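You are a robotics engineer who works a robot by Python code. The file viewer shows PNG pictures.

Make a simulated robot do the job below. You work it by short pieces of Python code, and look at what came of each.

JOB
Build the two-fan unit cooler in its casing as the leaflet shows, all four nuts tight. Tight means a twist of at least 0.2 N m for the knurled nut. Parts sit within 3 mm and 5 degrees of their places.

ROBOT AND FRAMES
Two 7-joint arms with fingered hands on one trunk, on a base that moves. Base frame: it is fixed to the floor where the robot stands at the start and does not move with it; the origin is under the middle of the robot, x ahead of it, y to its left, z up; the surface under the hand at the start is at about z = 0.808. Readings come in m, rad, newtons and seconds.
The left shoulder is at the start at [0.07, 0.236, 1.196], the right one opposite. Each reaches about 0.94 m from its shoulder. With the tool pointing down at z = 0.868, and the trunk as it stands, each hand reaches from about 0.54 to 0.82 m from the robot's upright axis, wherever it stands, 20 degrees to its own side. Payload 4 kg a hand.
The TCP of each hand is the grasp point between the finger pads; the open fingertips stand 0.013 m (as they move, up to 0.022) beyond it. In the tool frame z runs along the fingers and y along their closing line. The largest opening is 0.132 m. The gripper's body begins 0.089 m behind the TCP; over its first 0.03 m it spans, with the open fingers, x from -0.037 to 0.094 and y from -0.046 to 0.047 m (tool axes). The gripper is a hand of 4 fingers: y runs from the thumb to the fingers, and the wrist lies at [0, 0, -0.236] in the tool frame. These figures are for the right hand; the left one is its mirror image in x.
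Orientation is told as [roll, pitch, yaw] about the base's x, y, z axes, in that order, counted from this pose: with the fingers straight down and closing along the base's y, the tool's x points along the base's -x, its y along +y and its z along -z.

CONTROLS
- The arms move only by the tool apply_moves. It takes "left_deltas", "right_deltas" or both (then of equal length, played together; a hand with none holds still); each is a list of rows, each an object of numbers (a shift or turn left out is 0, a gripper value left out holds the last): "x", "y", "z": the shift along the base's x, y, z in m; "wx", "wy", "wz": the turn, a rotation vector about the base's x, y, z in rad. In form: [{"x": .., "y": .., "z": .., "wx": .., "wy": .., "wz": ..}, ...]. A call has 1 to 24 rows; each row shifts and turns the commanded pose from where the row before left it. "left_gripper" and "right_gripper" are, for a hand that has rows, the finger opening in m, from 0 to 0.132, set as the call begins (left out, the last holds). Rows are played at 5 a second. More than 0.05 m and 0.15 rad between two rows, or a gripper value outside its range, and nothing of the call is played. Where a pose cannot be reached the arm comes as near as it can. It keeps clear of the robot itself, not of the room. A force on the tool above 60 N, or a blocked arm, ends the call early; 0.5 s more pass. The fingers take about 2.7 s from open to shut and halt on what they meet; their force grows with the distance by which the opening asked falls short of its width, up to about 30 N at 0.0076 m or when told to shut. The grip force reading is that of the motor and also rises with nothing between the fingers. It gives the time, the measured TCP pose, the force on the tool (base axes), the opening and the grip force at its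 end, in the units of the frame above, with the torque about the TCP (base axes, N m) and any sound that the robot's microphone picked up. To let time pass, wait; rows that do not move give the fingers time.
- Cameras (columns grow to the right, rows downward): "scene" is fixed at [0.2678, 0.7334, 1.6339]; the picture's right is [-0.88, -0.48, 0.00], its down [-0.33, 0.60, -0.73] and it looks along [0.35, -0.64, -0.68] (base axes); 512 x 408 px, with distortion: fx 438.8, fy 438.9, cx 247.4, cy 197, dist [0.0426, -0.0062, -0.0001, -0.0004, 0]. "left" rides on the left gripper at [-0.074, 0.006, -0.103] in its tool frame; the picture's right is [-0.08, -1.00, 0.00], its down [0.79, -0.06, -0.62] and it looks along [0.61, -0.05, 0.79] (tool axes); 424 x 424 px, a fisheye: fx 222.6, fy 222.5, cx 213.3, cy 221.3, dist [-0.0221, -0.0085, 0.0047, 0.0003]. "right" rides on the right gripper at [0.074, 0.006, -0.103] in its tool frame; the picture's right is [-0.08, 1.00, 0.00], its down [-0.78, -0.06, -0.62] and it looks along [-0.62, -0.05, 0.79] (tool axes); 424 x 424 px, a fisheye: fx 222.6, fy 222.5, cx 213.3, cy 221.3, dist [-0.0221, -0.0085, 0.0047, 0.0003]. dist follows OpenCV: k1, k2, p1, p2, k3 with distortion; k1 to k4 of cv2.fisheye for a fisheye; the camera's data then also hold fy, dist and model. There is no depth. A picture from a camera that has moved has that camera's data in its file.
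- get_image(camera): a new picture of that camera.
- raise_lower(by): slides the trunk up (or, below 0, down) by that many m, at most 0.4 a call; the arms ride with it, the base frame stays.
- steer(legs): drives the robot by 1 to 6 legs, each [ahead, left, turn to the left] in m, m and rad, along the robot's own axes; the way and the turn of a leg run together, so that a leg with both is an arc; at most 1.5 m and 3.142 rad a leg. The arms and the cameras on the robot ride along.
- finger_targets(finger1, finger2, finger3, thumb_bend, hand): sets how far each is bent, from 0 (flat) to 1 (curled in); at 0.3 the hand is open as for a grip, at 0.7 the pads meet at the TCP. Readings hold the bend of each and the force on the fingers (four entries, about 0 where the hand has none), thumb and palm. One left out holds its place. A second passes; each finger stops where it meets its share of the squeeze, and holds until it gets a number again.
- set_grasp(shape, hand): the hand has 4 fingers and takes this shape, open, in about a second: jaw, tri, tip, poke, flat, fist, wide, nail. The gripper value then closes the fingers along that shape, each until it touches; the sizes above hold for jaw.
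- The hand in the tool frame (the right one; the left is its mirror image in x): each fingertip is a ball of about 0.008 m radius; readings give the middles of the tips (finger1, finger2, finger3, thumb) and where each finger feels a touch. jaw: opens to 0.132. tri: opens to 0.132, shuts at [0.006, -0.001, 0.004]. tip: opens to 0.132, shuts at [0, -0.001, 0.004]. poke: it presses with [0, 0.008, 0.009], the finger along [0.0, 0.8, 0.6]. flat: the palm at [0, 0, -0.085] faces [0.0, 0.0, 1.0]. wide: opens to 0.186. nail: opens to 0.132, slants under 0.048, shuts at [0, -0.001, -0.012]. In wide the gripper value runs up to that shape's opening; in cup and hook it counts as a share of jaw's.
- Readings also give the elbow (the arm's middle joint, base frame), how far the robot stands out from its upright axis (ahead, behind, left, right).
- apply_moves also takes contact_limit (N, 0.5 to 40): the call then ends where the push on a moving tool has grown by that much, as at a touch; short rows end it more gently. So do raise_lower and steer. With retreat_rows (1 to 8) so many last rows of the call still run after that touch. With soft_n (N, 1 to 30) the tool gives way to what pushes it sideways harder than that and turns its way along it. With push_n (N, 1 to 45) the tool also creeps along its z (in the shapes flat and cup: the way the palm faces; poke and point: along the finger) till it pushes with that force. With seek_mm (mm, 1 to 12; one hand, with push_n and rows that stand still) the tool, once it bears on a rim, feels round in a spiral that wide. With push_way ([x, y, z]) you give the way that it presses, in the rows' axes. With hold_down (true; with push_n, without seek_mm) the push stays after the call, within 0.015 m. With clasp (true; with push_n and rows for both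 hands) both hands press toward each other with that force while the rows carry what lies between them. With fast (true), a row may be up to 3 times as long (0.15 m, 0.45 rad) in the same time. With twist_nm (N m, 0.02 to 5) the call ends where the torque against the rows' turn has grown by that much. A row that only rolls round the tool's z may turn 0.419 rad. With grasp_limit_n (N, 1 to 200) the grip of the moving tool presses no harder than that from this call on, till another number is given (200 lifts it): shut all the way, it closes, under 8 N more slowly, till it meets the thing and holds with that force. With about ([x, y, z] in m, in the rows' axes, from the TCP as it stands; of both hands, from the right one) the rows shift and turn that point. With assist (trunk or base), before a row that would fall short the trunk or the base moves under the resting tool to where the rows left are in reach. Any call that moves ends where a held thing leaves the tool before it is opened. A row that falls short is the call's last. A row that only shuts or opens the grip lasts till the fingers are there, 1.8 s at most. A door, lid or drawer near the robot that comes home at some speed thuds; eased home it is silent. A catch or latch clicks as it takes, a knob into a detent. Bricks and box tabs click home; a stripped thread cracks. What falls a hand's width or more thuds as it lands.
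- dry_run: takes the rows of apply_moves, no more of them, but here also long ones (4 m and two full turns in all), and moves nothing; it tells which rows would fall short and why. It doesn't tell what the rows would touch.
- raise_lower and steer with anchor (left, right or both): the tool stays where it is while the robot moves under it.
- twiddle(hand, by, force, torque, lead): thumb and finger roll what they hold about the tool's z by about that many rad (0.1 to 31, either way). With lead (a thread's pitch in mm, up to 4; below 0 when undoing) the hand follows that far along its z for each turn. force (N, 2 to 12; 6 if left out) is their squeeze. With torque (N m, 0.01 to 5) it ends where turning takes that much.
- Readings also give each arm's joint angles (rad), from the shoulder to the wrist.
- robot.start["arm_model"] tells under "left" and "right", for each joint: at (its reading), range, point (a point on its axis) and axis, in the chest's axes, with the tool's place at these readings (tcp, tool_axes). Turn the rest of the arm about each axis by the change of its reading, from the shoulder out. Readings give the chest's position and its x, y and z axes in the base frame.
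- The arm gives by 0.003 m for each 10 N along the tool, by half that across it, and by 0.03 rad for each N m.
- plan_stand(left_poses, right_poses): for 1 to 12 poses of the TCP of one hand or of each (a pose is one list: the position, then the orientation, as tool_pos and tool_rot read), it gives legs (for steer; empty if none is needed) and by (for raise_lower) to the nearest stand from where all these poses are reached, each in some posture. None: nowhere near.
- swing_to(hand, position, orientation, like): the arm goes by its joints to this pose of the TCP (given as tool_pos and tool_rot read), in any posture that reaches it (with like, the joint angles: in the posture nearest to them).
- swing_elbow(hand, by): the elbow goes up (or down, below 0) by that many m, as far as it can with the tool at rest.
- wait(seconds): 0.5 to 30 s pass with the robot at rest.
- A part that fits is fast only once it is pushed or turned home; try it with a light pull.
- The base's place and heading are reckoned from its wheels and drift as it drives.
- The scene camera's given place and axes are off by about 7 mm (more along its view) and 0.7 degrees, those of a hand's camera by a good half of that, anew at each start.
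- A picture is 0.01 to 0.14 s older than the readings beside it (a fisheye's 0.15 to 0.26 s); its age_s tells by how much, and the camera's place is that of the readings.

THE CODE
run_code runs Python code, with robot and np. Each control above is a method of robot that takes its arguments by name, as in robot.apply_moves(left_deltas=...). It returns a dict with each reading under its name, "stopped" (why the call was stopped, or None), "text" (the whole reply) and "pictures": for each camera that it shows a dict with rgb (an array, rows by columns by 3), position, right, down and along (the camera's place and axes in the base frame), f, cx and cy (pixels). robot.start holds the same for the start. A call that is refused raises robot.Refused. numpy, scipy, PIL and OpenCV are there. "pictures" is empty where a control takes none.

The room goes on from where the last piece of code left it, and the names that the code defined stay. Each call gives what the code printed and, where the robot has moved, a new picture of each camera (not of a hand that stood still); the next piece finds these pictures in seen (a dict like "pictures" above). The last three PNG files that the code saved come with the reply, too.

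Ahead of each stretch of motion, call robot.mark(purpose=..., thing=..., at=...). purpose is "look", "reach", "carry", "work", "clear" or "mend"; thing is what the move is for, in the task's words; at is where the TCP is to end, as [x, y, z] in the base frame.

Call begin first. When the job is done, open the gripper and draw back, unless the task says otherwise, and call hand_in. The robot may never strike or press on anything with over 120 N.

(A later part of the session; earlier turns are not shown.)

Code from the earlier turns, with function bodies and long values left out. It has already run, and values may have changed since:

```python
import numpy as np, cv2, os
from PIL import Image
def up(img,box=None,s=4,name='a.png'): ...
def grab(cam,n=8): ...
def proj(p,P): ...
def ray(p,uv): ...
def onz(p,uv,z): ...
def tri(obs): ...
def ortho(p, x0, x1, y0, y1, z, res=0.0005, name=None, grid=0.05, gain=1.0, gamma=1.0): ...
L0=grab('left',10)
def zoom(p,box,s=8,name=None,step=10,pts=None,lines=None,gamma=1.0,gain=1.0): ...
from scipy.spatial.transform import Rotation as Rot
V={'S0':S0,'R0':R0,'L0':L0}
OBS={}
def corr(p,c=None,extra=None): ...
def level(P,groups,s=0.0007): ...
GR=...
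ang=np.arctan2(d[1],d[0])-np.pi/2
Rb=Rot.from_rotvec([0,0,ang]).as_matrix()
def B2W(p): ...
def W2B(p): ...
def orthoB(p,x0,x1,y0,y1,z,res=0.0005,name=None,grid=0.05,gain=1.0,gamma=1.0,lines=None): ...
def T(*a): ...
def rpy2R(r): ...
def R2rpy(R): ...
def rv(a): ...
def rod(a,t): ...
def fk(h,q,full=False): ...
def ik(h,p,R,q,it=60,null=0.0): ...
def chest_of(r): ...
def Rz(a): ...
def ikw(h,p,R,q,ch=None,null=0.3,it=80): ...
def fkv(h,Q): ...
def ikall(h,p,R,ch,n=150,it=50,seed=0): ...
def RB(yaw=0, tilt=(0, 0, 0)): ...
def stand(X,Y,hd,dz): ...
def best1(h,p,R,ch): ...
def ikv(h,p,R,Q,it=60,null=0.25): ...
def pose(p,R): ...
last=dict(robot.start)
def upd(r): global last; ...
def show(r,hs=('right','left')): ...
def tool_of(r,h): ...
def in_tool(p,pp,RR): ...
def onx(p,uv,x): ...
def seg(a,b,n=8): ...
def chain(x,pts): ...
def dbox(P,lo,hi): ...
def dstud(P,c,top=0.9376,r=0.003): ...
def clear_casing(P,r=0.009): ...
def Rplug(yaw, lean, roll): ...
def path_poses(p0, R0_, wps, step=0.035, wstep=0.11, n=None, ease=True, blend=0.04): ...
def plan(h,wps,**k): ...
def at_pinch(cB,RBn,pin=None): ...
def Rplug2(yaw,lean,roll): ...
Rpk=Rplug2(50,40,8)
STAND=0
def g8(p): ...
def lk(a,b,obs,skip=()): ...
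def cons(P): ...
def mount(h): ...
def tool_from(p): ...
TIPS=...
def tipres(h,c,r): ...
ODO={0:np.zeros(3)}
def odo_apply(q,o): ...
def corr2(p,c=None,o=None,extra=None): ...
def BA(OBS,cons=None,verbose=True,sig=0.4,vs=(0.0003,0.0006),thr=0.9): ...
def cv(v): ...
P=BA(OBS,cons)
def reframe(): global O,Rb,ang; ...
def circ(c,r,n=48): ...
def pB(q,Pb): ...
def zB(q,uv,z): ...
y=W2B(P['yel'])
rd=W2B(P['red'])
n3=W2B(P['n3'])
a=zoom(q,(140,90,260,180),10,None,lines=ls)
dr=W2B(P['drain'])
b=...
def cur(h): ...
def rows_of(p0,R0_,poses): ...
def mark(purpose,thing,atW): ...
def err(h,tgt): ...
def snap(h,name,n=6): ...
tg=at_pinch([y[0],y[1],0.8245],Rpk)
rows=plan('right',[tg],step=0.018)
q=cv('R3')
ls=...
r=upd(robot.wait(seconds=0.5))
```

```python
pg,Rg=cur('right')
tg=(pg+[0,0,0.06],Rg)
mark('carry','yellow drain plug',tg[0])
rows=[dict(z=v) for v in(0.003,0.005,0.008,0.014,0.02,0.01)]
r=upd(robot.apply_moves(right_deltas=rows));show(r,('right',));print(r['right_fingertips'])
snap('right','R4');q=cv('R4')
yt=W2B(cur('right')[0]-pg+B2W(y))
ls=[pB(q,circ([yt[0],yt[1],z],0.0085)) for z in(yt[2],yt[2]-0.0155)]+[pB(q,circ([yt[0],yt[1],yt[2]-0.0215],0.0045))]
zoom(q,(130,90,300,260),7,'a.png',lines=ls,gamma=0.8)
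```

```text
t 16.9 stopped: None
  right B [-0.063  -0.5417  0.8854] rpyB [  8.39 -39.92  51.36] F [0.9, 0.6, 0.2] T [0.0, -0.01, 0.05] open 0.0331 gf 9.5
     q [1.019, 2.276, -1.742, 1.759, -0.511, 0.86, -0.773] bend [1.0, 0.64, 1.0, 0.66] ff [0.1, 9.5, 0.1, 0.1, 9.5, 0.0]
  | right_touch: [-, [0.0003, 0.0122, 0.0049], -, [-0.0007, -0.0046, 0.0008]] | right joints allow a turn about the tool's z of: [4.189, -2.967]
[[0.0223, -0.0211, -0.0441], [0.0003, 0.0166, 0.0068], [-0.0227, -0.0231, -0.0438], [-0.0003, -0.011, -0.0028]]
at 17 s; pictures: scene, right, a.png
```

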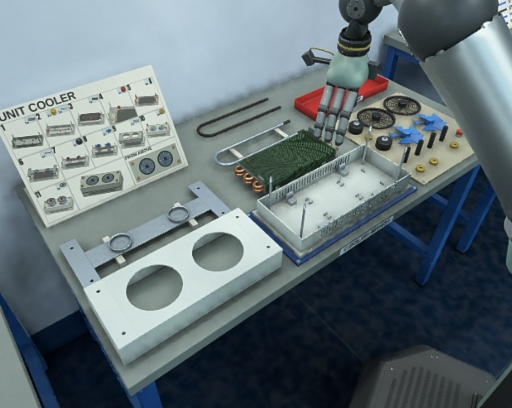

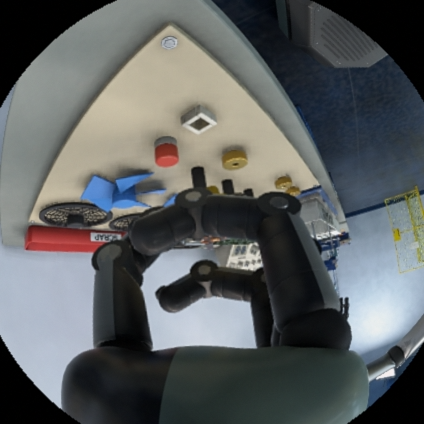

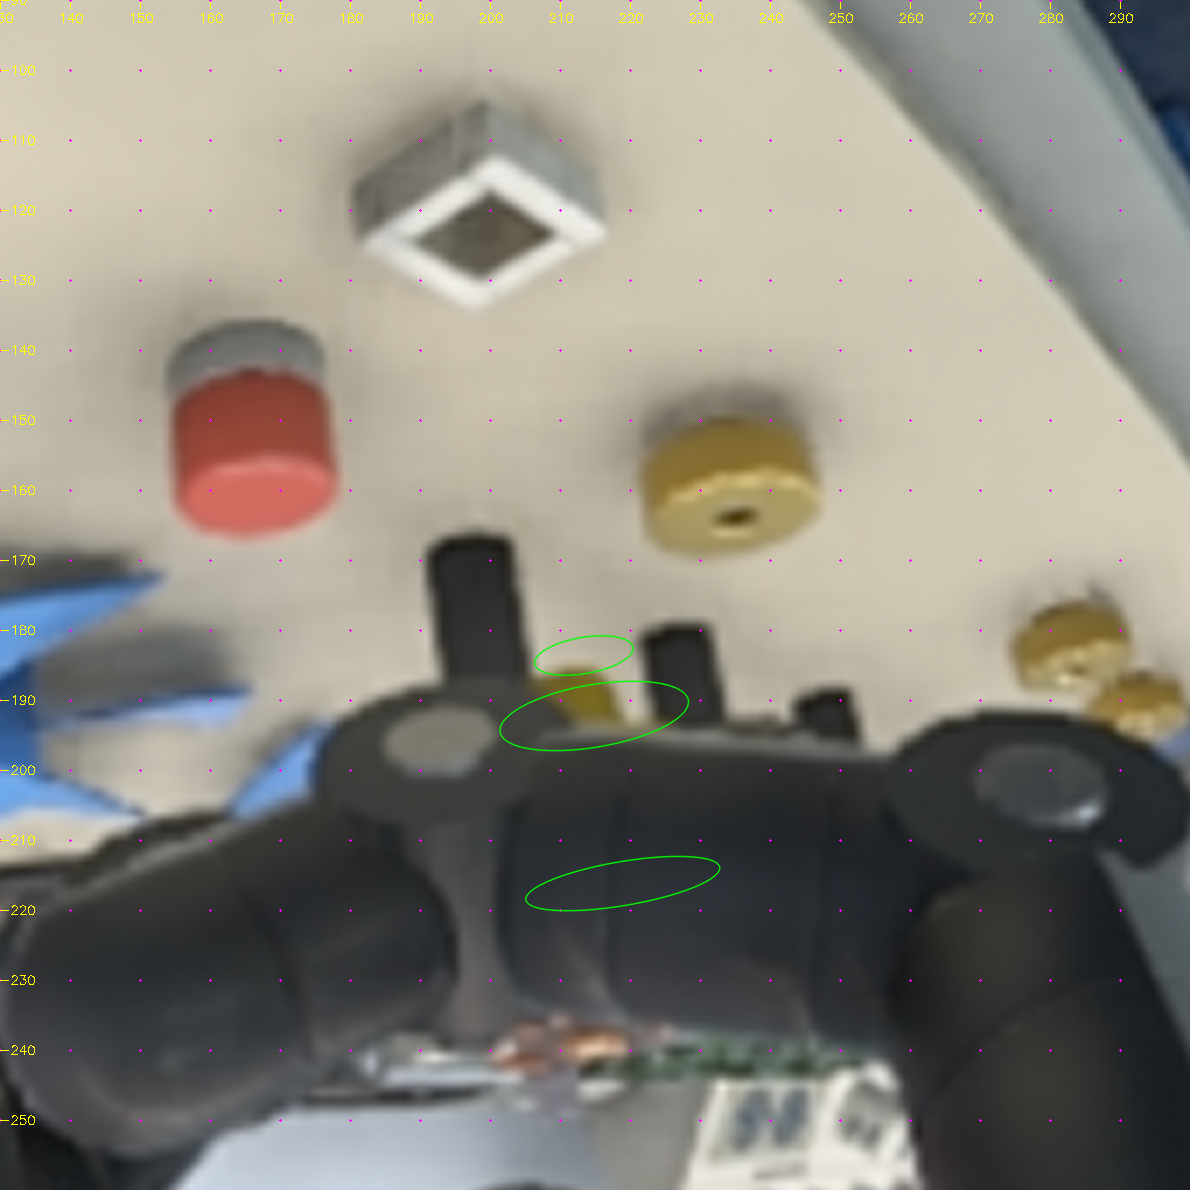

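```python
def leg_to(X,Y,hd):
    x,y_,th=last['robot x, y, heading'];o=ODO[STAND]
    pos=Rz(o[2])@np.array([x,y_,0])+[o[0],o[1],0];th+=o[2]
    d=Rz(-th)@(B2W([X,Y,0])-pos);dt=ang+np.radians(hd)-th
    v=Rz(-dt/2)@d/np.sinc(dt/2/np.pi)
    return [float(v[0]),float(v[1]),float(dt)]
Rdr=Rplug2(87,40,8)
chA=stand(-0.385,0.02,10,0)
for nm,(p_,R_) in dict(drain=at_pinch([0,0.1844,0.825],Rdr),hov=at_pinch([0,0.15,0.93],Rdr),heater=(B2W([0.321,0.013,0.826]),RB(90)),hpl=(B2W([0,0.013,0.82]),RB(90))).items():
    print(nm,best1('right',p_,R_,chA))
print(best1('left',B2W([0.17,0.33,1.0]),RB(180),chA))
lg=leg_to(-0.385,0.02,10);print(lg)
mark('carry','yellow drain plug',at_pinch([0,0.1844,0.825],Rdr)[0])
r=upd(robot.steer(legs=[lg]));STAND=1;ODO[1]=np.zeros(3);show(r);print(r['robot x, y, heading'])
snap('left','L2');snap('right','R5')
zoom(cv('L2'),(0,0,424,300),4,'a.png',step=20,pts=proj(cv('L2'),[P[k] for k in P]))
```

```text
drain (np.float64(0.5429679922158586), array([ 1.0975,  0.54  , -1.4291,  1.9703, -0.9146, -0.1998, -0.2345]))
hov (np.float64(0.3491786086624953), array([ 1.3414,  0.6534, -1.3852,  2.1641, -1.0008, -0.0376,  0.02  ]))
heater (np.float64(0.2826196970345176), array([ 1.6413, -0.0114, -2.283 ,  0.6336, -1.1598,  0.6068, -0.6483]))
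hpl (np.float64(0.3533191890948655), array([ 1.8518,  0.3216, -2.1146,  2.16  , -1.0481, -0.0133,  0.3639]))
(np.float64(0.27534954702825254), array([ 2.1854,  0.3992, -2.2872,  1.4632, -1.1907,  0.6048,  0.7997]))
[0.1358187180085985, 0.045665027060528544, -0.2518956253872904]
t 18.9 stopped: None
  right B [-0.0794 -0.5521  0.8841] rpyB [  8.53 -39.93  36.95] F [-0.4, 0.1, -0.7] T [0.03, 0.0, -0.02] open 0.0331 gf 9.3
     q [1.021, 2.278, -1.744, 1.759, -0.511, 0.862, -0.775] bend [1.0, 0.64, 1.0, 0.66] ff [0.1, 9.3, 0.0, 0.2, 9.4, 0.0]
  left B [0.1013 0.0355 1.1156] rpyB [ 0.15  0.11 10.03] F [0.5, -0.4, -0.6] T [-0.02, 0.02, 0.01] open 0.1318 gf 0.1
     q [2.384, -0.044, -1.939, 1.475, -1.253, 0.848, -1.639] bend [0.3, 0.3, 0.3, 0.3] ff [0.1, 0.1, 0.1, 0.0, 0.0, 0.0]
  | right_touch: [-, [-0.0004, 0.0121, 0.0045], -, [-0.0005, -0.0043, -0.001]]
[0.1396, 0.0285, -0.249]
at 19 s; pictures: scene, right, left, a.png
```

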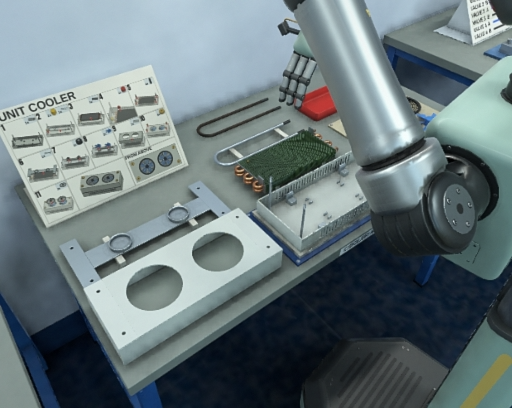

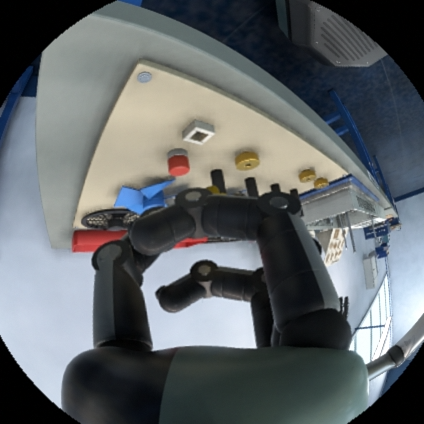

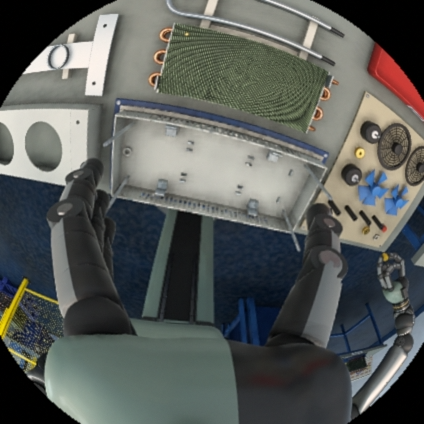

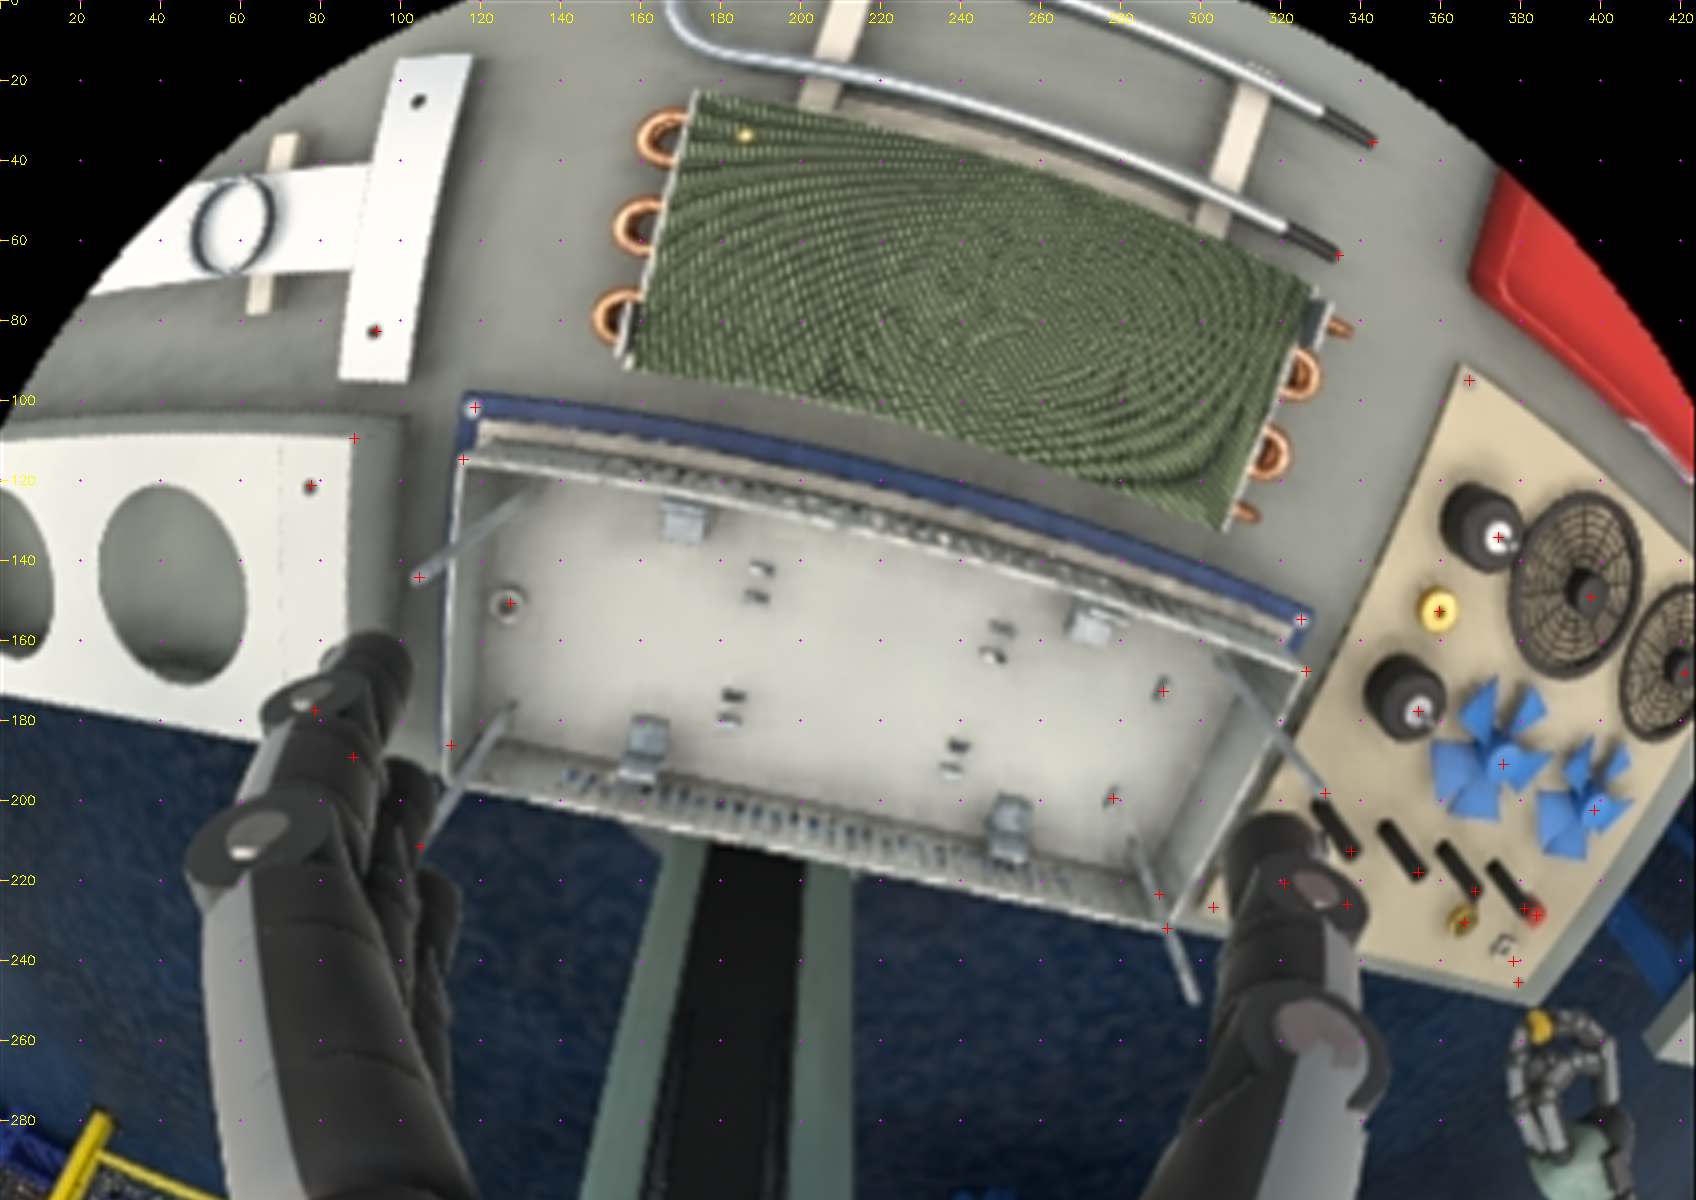

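```python
S2=snap('scene','S2',12)
zoom(V['L2'],(80,0,220,160),9,'a.png')
zoom(V['L2'],(260,15,400,265),6,'b.png')
ims=[zoom(V['L2'],(65,150,125,230),8,gamma=0.6),zoom(V['L2'],(295,190,355,270),8,gamma=0.6),zoom(V['L2'],(370,245,400,285),16,gamma=0.8)]
ims2=[zoom(L0,(65,150,125,230),8,gamma=0.6),zoom(L0,(295,190,355,270),8,gamma=0.6),zoom(V['R5'],(180,110,240,190),8,gamma=0.8)]
Image.fromarray(np.vstack([np.hstack(ims),np.hstack(ims2)])).save('c.png')
```

```text
at 19 s; pictures: a.png, b.png, c.png
```

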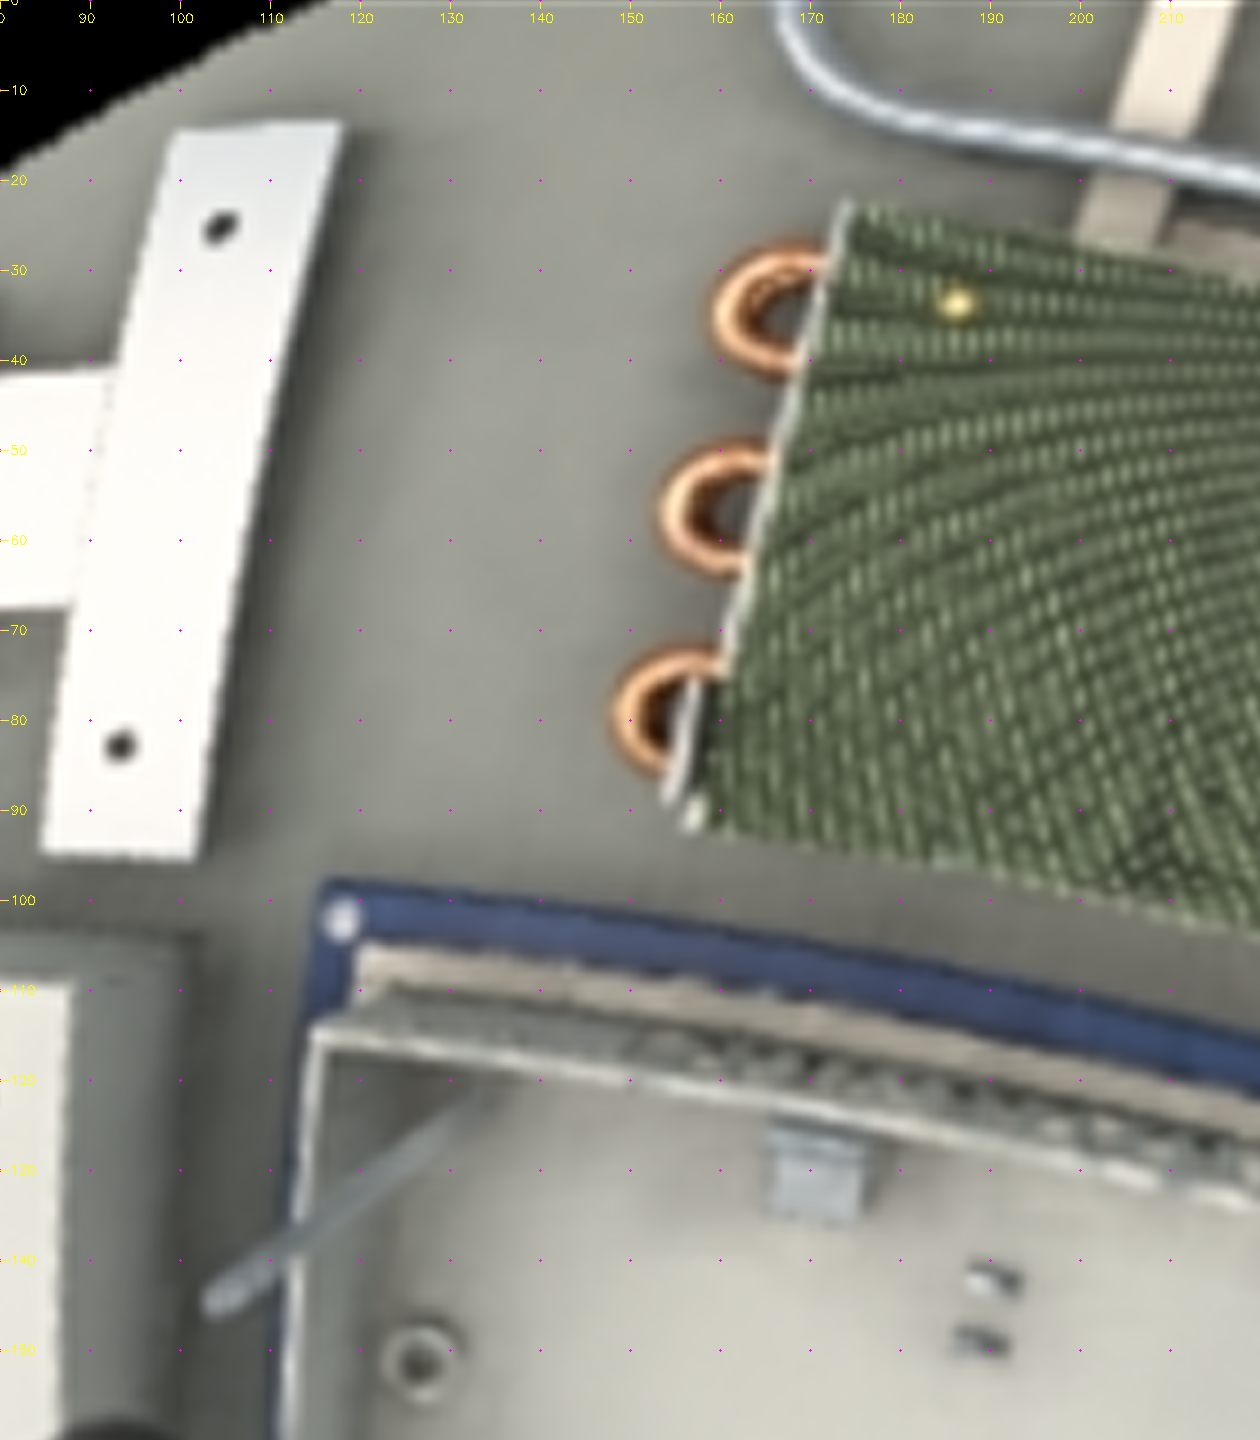

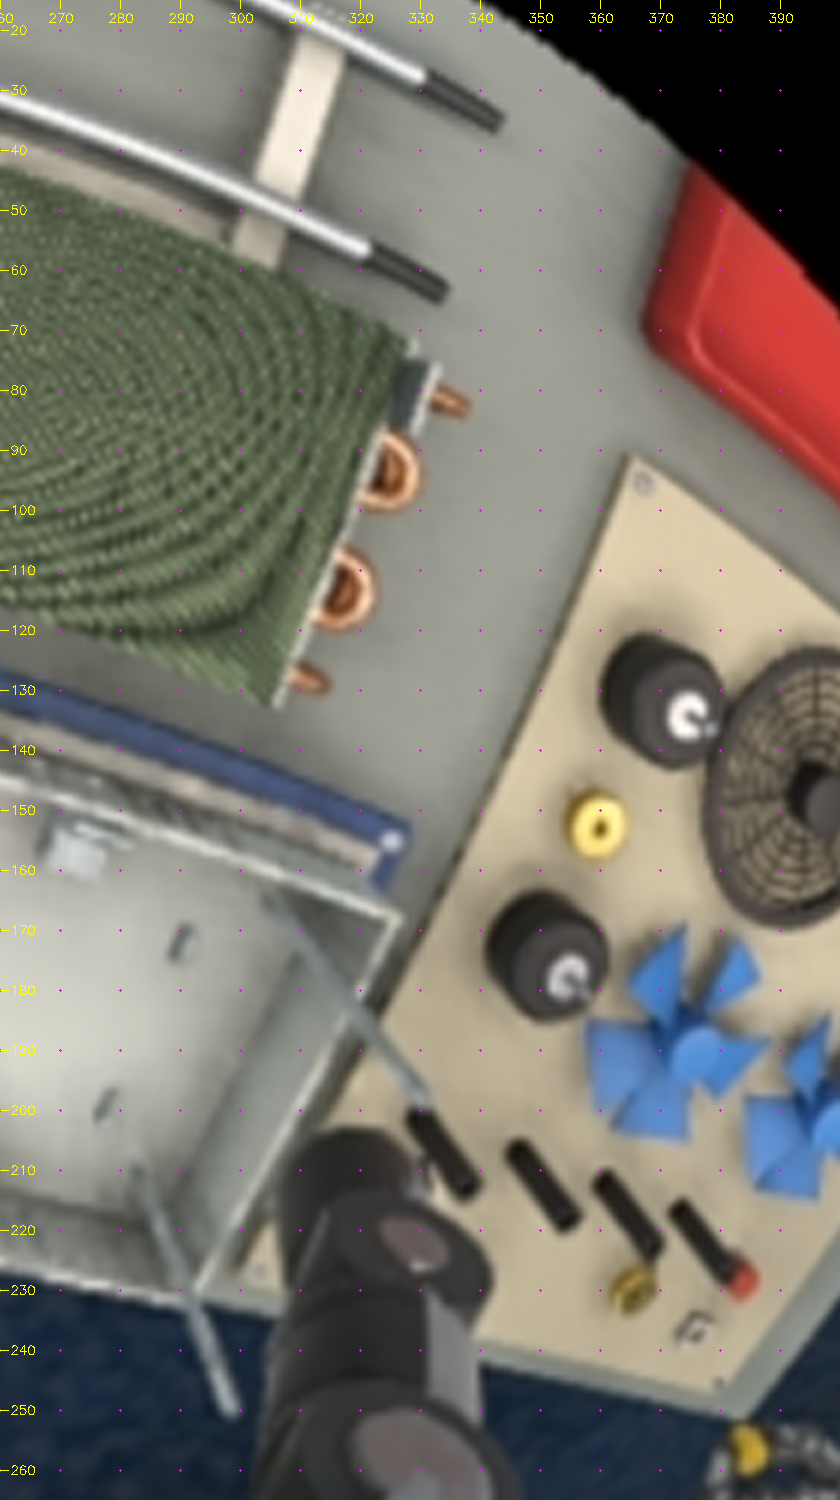

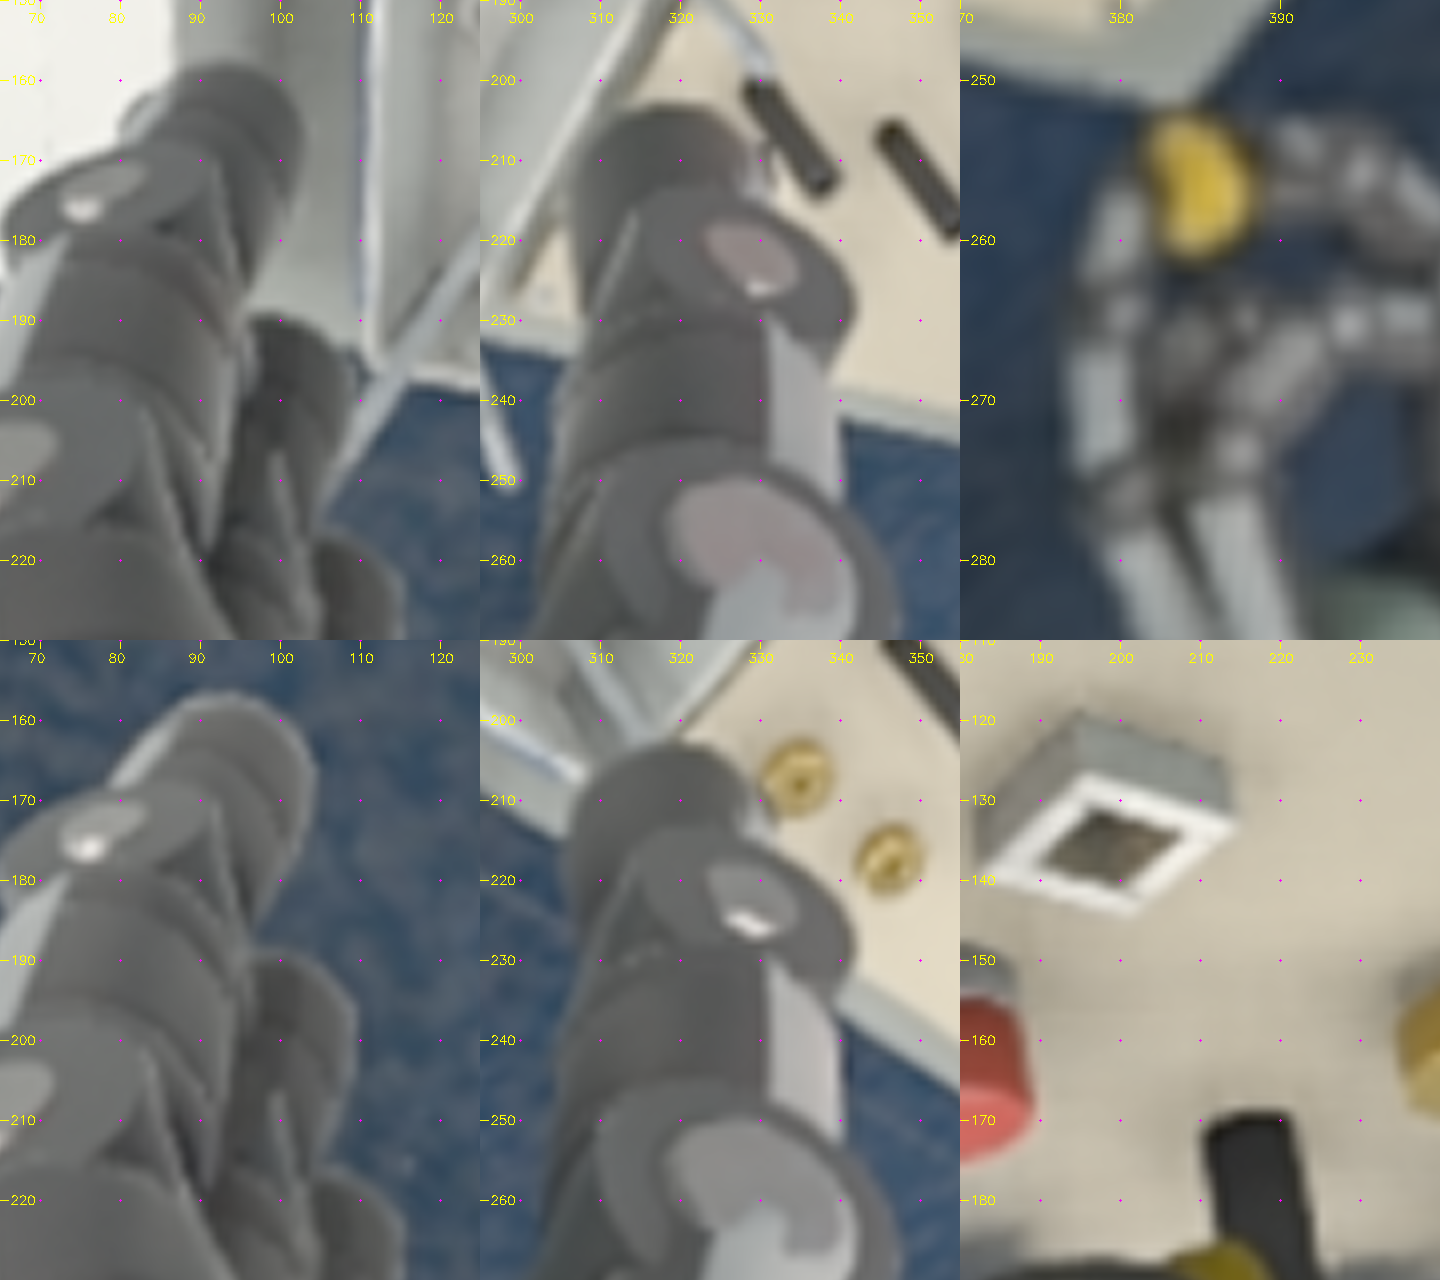

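```python
TIPS['left']=[((-0.023,0.0742,0.005),[(88,158.8),(93,157.3),(99,159.2),(102.6,163.5),(103.5,168),(102.5,173)]),((0,0.0742,0.005),[(99,189.1),(104,190.5),(108,194.5),(109.3,199)]),
((0.023,0.0742,0.005),[(107,217.2),(112,219.5),(115.3,224)]),((0,-0.0758,0.004),[(306.3,215),(308,208.5),(313,204.3),(319,202.8),(325,204.5)])]
OBS['L2']=dict(bhBR=(104.5,25.2),bhFR=(93.4,82.9),bsBL=(118.0,102.1),bsBR=(325.2,155.0),ccBR=(87.8,109.1),chBR=(77.5,121.8),wBL=(115.0,114.0),wBR=(326.8,167.6),wFR=(291.8,232),stBL=(104.0,144.8),stFR=(298.3,250.2),drain=(126.7,151.1),stopB=(290.8,172.4),stopF=(278.2,199.3),htB=(343.5,35.7),htF=(334.3,63.8),bdBL=(367.3,95.3),bdFL=(303.2,226.8),bdFR=(379.6,245.5),m1=(354.7,178.0),m2=(374.7,134.3),n4=(360,152.9),n3=(366,230.6),f1=(375.8,190.7),red=(384,228.7),
 valve=(186.3,33.7),coFL=(156.8,92.2),coFR=(305.8,133),coBR=(328.9,71.5),coBL=(174.2,22),tLb=(157.2,75.3),tLf=(154.2,88.8),tRb=(333,75.8),tRf=(329.2,87.3),hold=(375.8,236.3))
OBS['S0'].update(bhBR=(197.9,187.8),valve=(247.6,159.8),tLb=(258,175),tLf=(263.2,179.5),tRb=(308.2,126.5))
OBS['L0'].update(coFL=(225.5,23.5),coFR=(349.5,111.5),tLb=(235.8,6.8),tLf=(228.3,17),tRb=(382.5,69.5),tRf=(378.3,77))
OBS['R0'].update(coFR=(294.8,187))
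OBS['R4']=lk(V['R2'],V['R4'],{k:OBS['R2'][k] for k in('bdFR','red','n3','n2')});OBS['R4'].update(hold=(199.3,123.2),bdFR=(169.3,43.2),red=(166.5,161.0),n3=(235.2,163.8))
OBS['R5']=dict(hold=(199,135.7))
zoom(V['R5'],(120,50,340,200),6,'a.png',pts=proj(cv('R5'),[P[k] for k in P]))
zoom(S2,(200,105,350,200),10,'b.png',gamma=0.8)
```

```text
at 19 s; pictures: a.png, b.png
```

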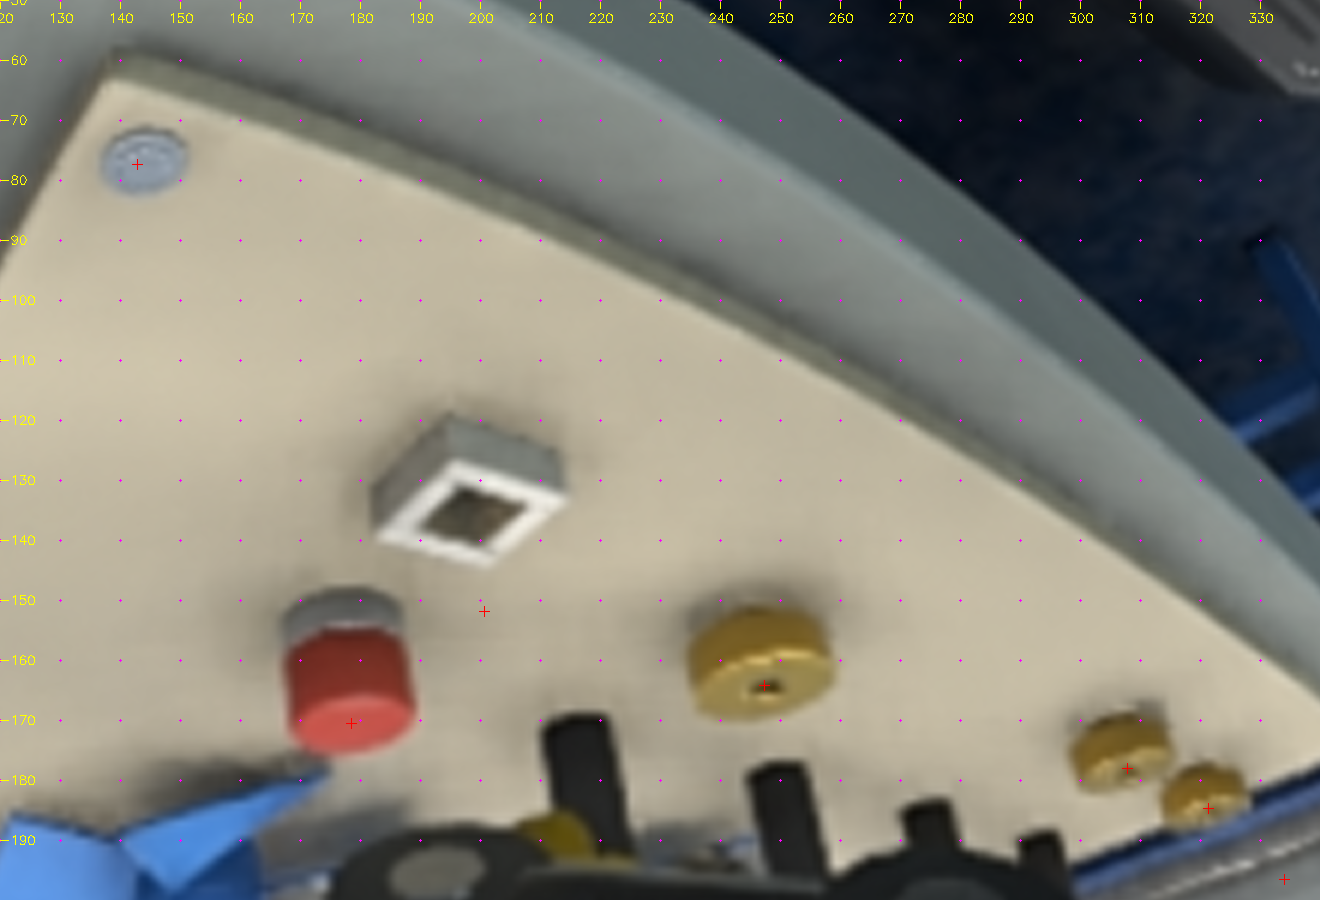

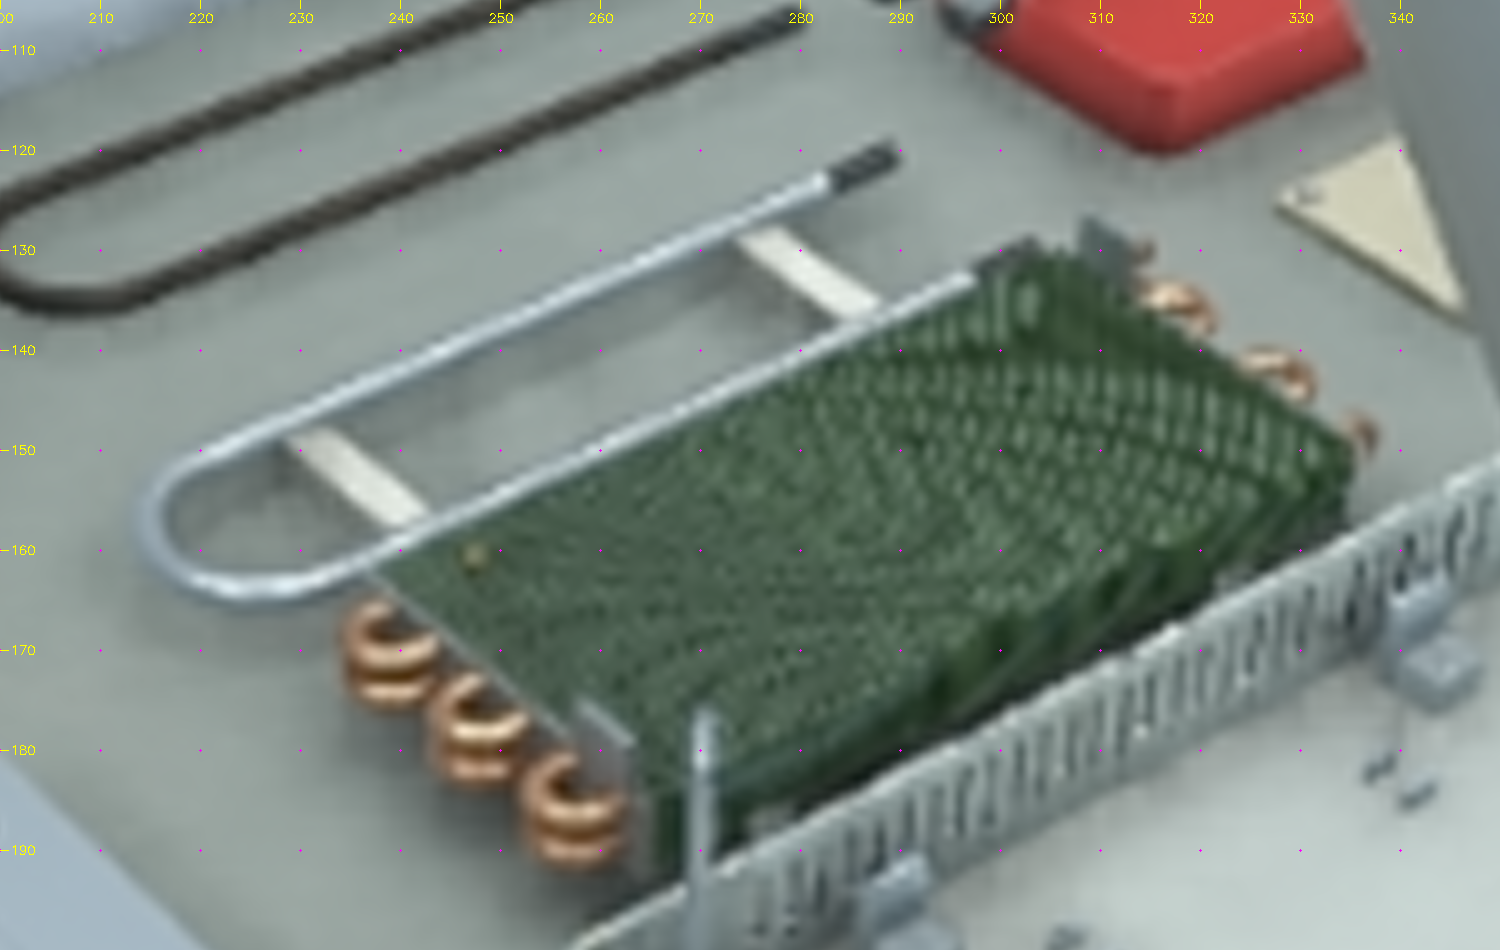

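```python
OBS['R5'].update(bdFR=(144,77.0),red=(178.5,170.7),n3=(247.7,164.5),n2=(307.5,178.3))
OBS['S0'].update(bdBL=(330.7,124.3),tRf=(313.2,129.5),tRb=(308.6,126.6))
GR+= [['tLb','tLf','tRb','tRf'],['coFL','coFR','coBL','coBR'],['bhFR','bhBR'],['htF','htB']]
P=BA(OBS,cons,vs=(0.0005,0.001));reframe()
for n in P: print(n,W2B(P[n]))
print('coBL',zB(cv('L2'),[OBS['L2']['coBL']],P['coFL'][2]),'coBR',zB(cv('L2'),[OBS['L2']['coBR']],P['coFL'][2]))
a=orthoB(cv('L2'),0.1,0.40,-0.2,0.2,0.8205,0.0004,None,0.02)
b=orthoB(cv('S0'),0.1,0.40,-0.2,0.2,0.8205,0.0004,None,0.02)
Image.fromarray(np.hstack([a,b])).save('a.png')
```

```text
scene [-1.7  1.8  7.6  3.  -0.8  1.1] sd [2.3 2.6 2.6 2.2 1.9 1.8]
left [ 3.5  1.7 -6.6  3.7  3.6  2.2] sd [0.6 0.5 0.7 2.2 1.6 1.8]
right [ 0.7 -0.3 -6.7 -3.1  0.3 -3.3] sd [0.4 0.4 0.6 2.2 1.9 1.5]
odo 1 [-0.  -0.7  1.5]
S0 rms 0.20 [ 0.  0. -0. -0. -0. -0.] []
L0 rms 0.22 [ 0.1  0.1  0.3  0.2 -0.4  0.4] []
R0 rms 0.15 [-1.4  1.3  1.  -0.8  1.7 -1. ] []
R1 rms 0.15 [ 0.3 -0.2  0.2 -0.7 -0.3  0.2] []
R2 rms 0.22 [ 0.4  0.3  0.6  0.9 -0.2 -0.2] []
L2 rms 0.19 [-0.1 -0.2 -0.6 -0.2  0.2 -0.2] []
R4 rms 0.19 [-1.2 -0.2 -1.1 -0.3  0.7  0.1] []
R5 rms 0.16 [ 0.1  0.2  0.3  0.1 -0.2  0.5] []
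tips rms right 0.00047
tips rms left 0.00041
frame [ 0.4827 -0.1467  0.    ] -24.288036117589545
bdBL [ 0.268  -0.2585  0.8089]
bdBR [ 0.2675 -0.6029  0.8095]
bdFL [-0.0964 -0.2584  0.809 ]
bdFR [-0.0969 -0.6016  0.8087]
bhBR [0.2549 0.2723 0.8202]
bhFR [0.1349 0.2726 0.82  ]
bsBL [0.0972 0.2176 0.8086]
bsBR [ 0.0973 -0.2177  0.8082]
bsFL [-0.0972  0.2178  0.8083]
bsFR [-0.0973 -0.2177  0.8078]
ccBR [0.0898 0.2549 0.8627]
ccFR [-0.0802  0.2549  0.8627]
chBR [0.0652 0.2769 0.8633]
chFR [-0.0551  0.2771  0.8629]
coFL [0.1295 0.136  0.8426]
coFR [ 0.1296 -0.1365  0.8427]
drain [-0.001   0.1846  0.8157]
f1 [ 0.0742 -0.3956  0.8305]
f2 [ 0.0742 -0.5145  0.8301]
g1 [ 0.2    -0.4005  0.8266]
g2 [ 0.1992 -0.5347  0.8271]
hold [-0.0638 -0.5382  0.8146]
htB [ 0.3556 -0.1516  0.822 ]
htF [ 0.2862 -0.1522  0.8216]
m1 [ 0.0828 -0.2989  0.8383]
m2 [ 0.1953 -0.2955  0.8382]
n1 [-0.0597 -0.2899  0.8203]
n2 [-0.0625 -0.3491  0.8204]
n3 [-0.0501 -0.467   0.8206]
n4 [ 0.1389 -0.2939  0.8206]
red [-0.0226 -0.5337  0.8265]
s1 [-0.005  -0.2905  0.8578]
s2 [-0.005  -0.3503  0.8576]
s3 [-0.005  -0.4103  0.8576]
s4 [-0.0051 -0.4699  0.8577]
stBL [0.0596 0.1787 0.945 ]
stBR [ 0.0596 -0.1783  0.9451]
stFL [-0.0602  0.1788  0.9448]
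stFR [-0.0609 -0.1768  0.9451]
stopB [ 0.0349 -0.1528  0.8175]
stopF [-0.0351 -0.1528  0.8174]
tLb [0.1607 0.1368 0.861 ]
tLf [0.1373 0.137  0.861 ]
tRb [ 0.2522 -0.1359  0.8605]
tRf [ 0.2296 -0.1363  0.8608]
valve [0.2402 0.1104 0.8513]
wBL [0.0841 0.1995 0.8607]
wBR [ 0.0844 -0.1997  0.8605]
wFR [-0.0837 -0.1998  0.8603]
yel [-0.0644 -0.5392  0.8311]
coBL [[0.2606 0.1365 0.8426]] coBR [[ 0.2601 -0.1358  0.8426]]
at 19 s; pictures: a.png
```

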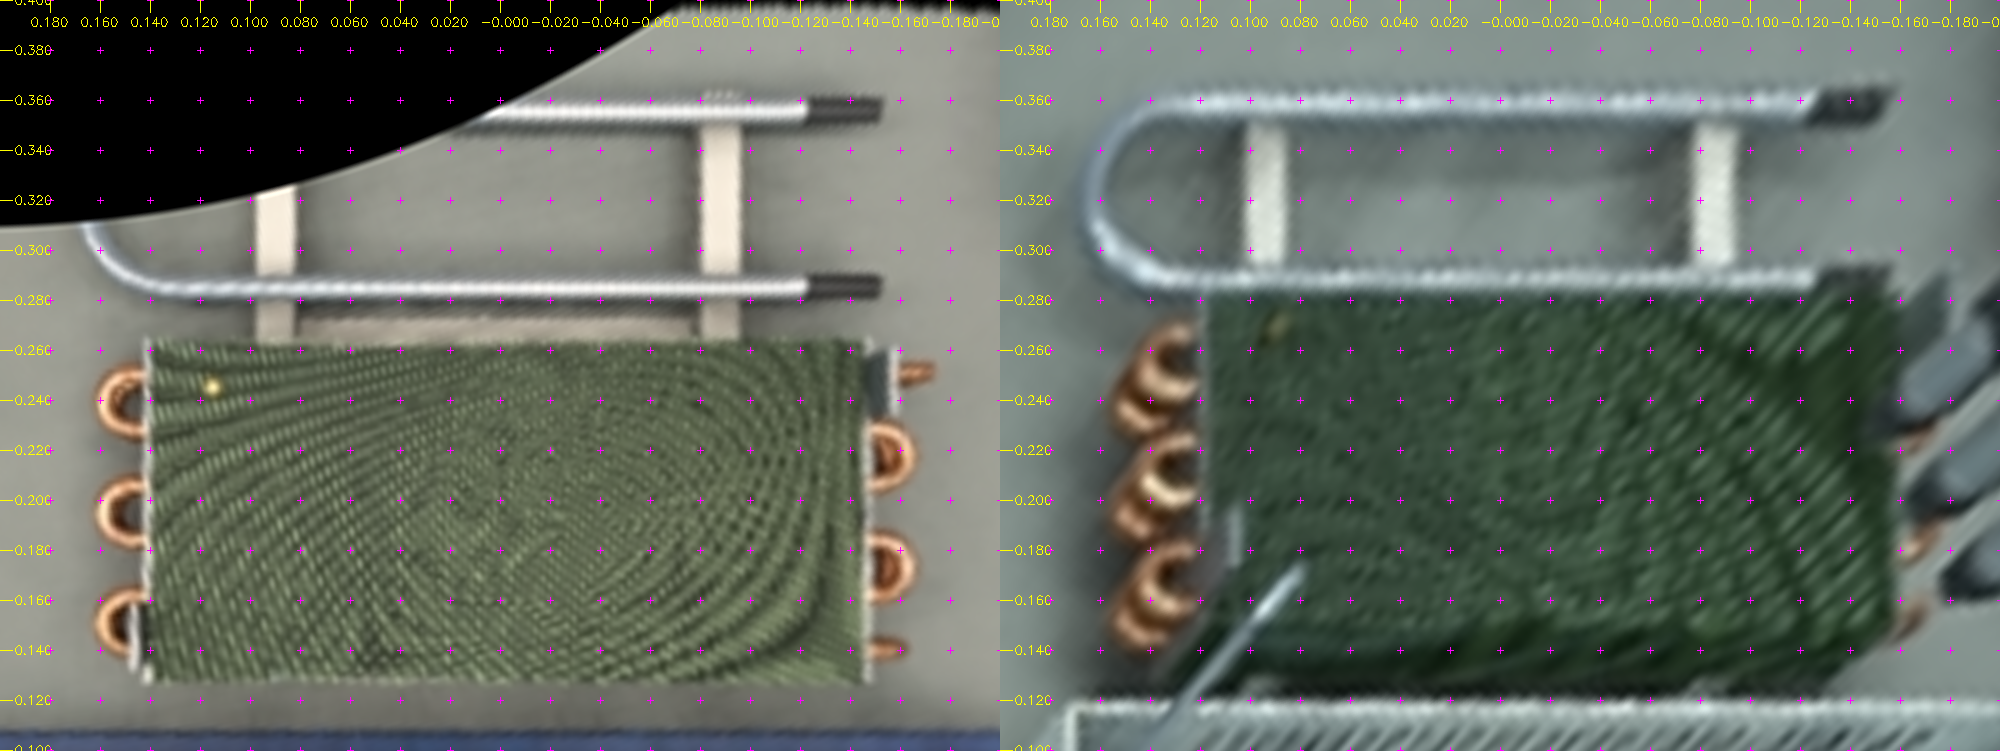

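```python
print('leaflet foot',zB(cv('S0'),[(46.5,227.5),(188.3,165)],0.805))
print('leaflet top',T((cv('S0'),(150.8,64.3)),(cv('R1'),(341,362))))
def both(wr,wl,n=None,nr=None,nl=None,**k):
    pr,Rr=cur('right');pl,Rl=cur('left')
    a=path_poses(pr,Rr,wr,n=nr or n,**k);b=path_poses(pl,Rl,wl,n=nl or n,**k)
    m=max(len(a),len(b));a+=[a[-1]]*(m-len(a));b+=[b[-1]]*(m-len(b))
    return rows_of(pr,Rr,a),rows_of(pl,Rl,b)
def mx(rows): return len(rows),max(np.linalg.norm([r.get(k,0) for k in'xyz']) for r in rows).round(4),max(np.linalg.norm([r.get(k,0) for k in('wx','wy','wz')]) for r in rows).round(3)
PINCH=np.array([0,0.0038,0.0026])
dr=np.array([0.0,0.1846,0.8157])
wr=[at_pinch([-0.05,-0.42,0.995],Rplug2(50,40,8)),at_pinch([0,0.09,0.995],Rdr),at_pinch([0,0.172,0.885],Rdr)]
wl=[(B2W([0.17,0.33,1.09]),RB(95)),(B2W([0.21,0.40,1.0]),RB(180))]
rr,rl=both(wr,wl,n=24);print(mx(rr),mx(rl))
print(robot.dry_run(right_deltas=rr,left_deltas=rl)['text'])
```

```text
leaflet foot [[0.3745 0.6522 0.805 ]
 [0.3752 0.2313 0.805 ]]
[0.4799 0.2517 1.0882] [array([0.1 , 0.49]), array([-0.07,  0.36])]
leaflet top [0.4799 0.2517 1.0882]
(24, np.float64(0.0361), np.float64(0.052)) (24, np.float64(0.0266), np.float64(0.13))
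right hand would fall short: row 11, 12, 13, 14, 15, 16, 17, 18, 19, 20, 21, 22, 23 (row 11: joint 4 at its end (1 is at the shoulder); short by 0.009 m and 0.017 rad; the last pose is in reach with the trunk moved by 0.05 m; with assist the robot looks for a place from which the rows are in reach)
left fingertips at the last pose, as now bent (base frame): [[0.787, 0.074, 0.995], [0.808, 0.064, 0.995], [0.829, 0.055, 0.995], [0.87, 0.201, 0.996]]
right fingertips at the last pose, as now bent (base frame): [[0.563, -0.045, 0.904], [0.543, 0.017, 0.884], [0.579, -0.013, 0.934], [0.568, 0.001, 0.889]]
at 19 s; pictures: scene
```

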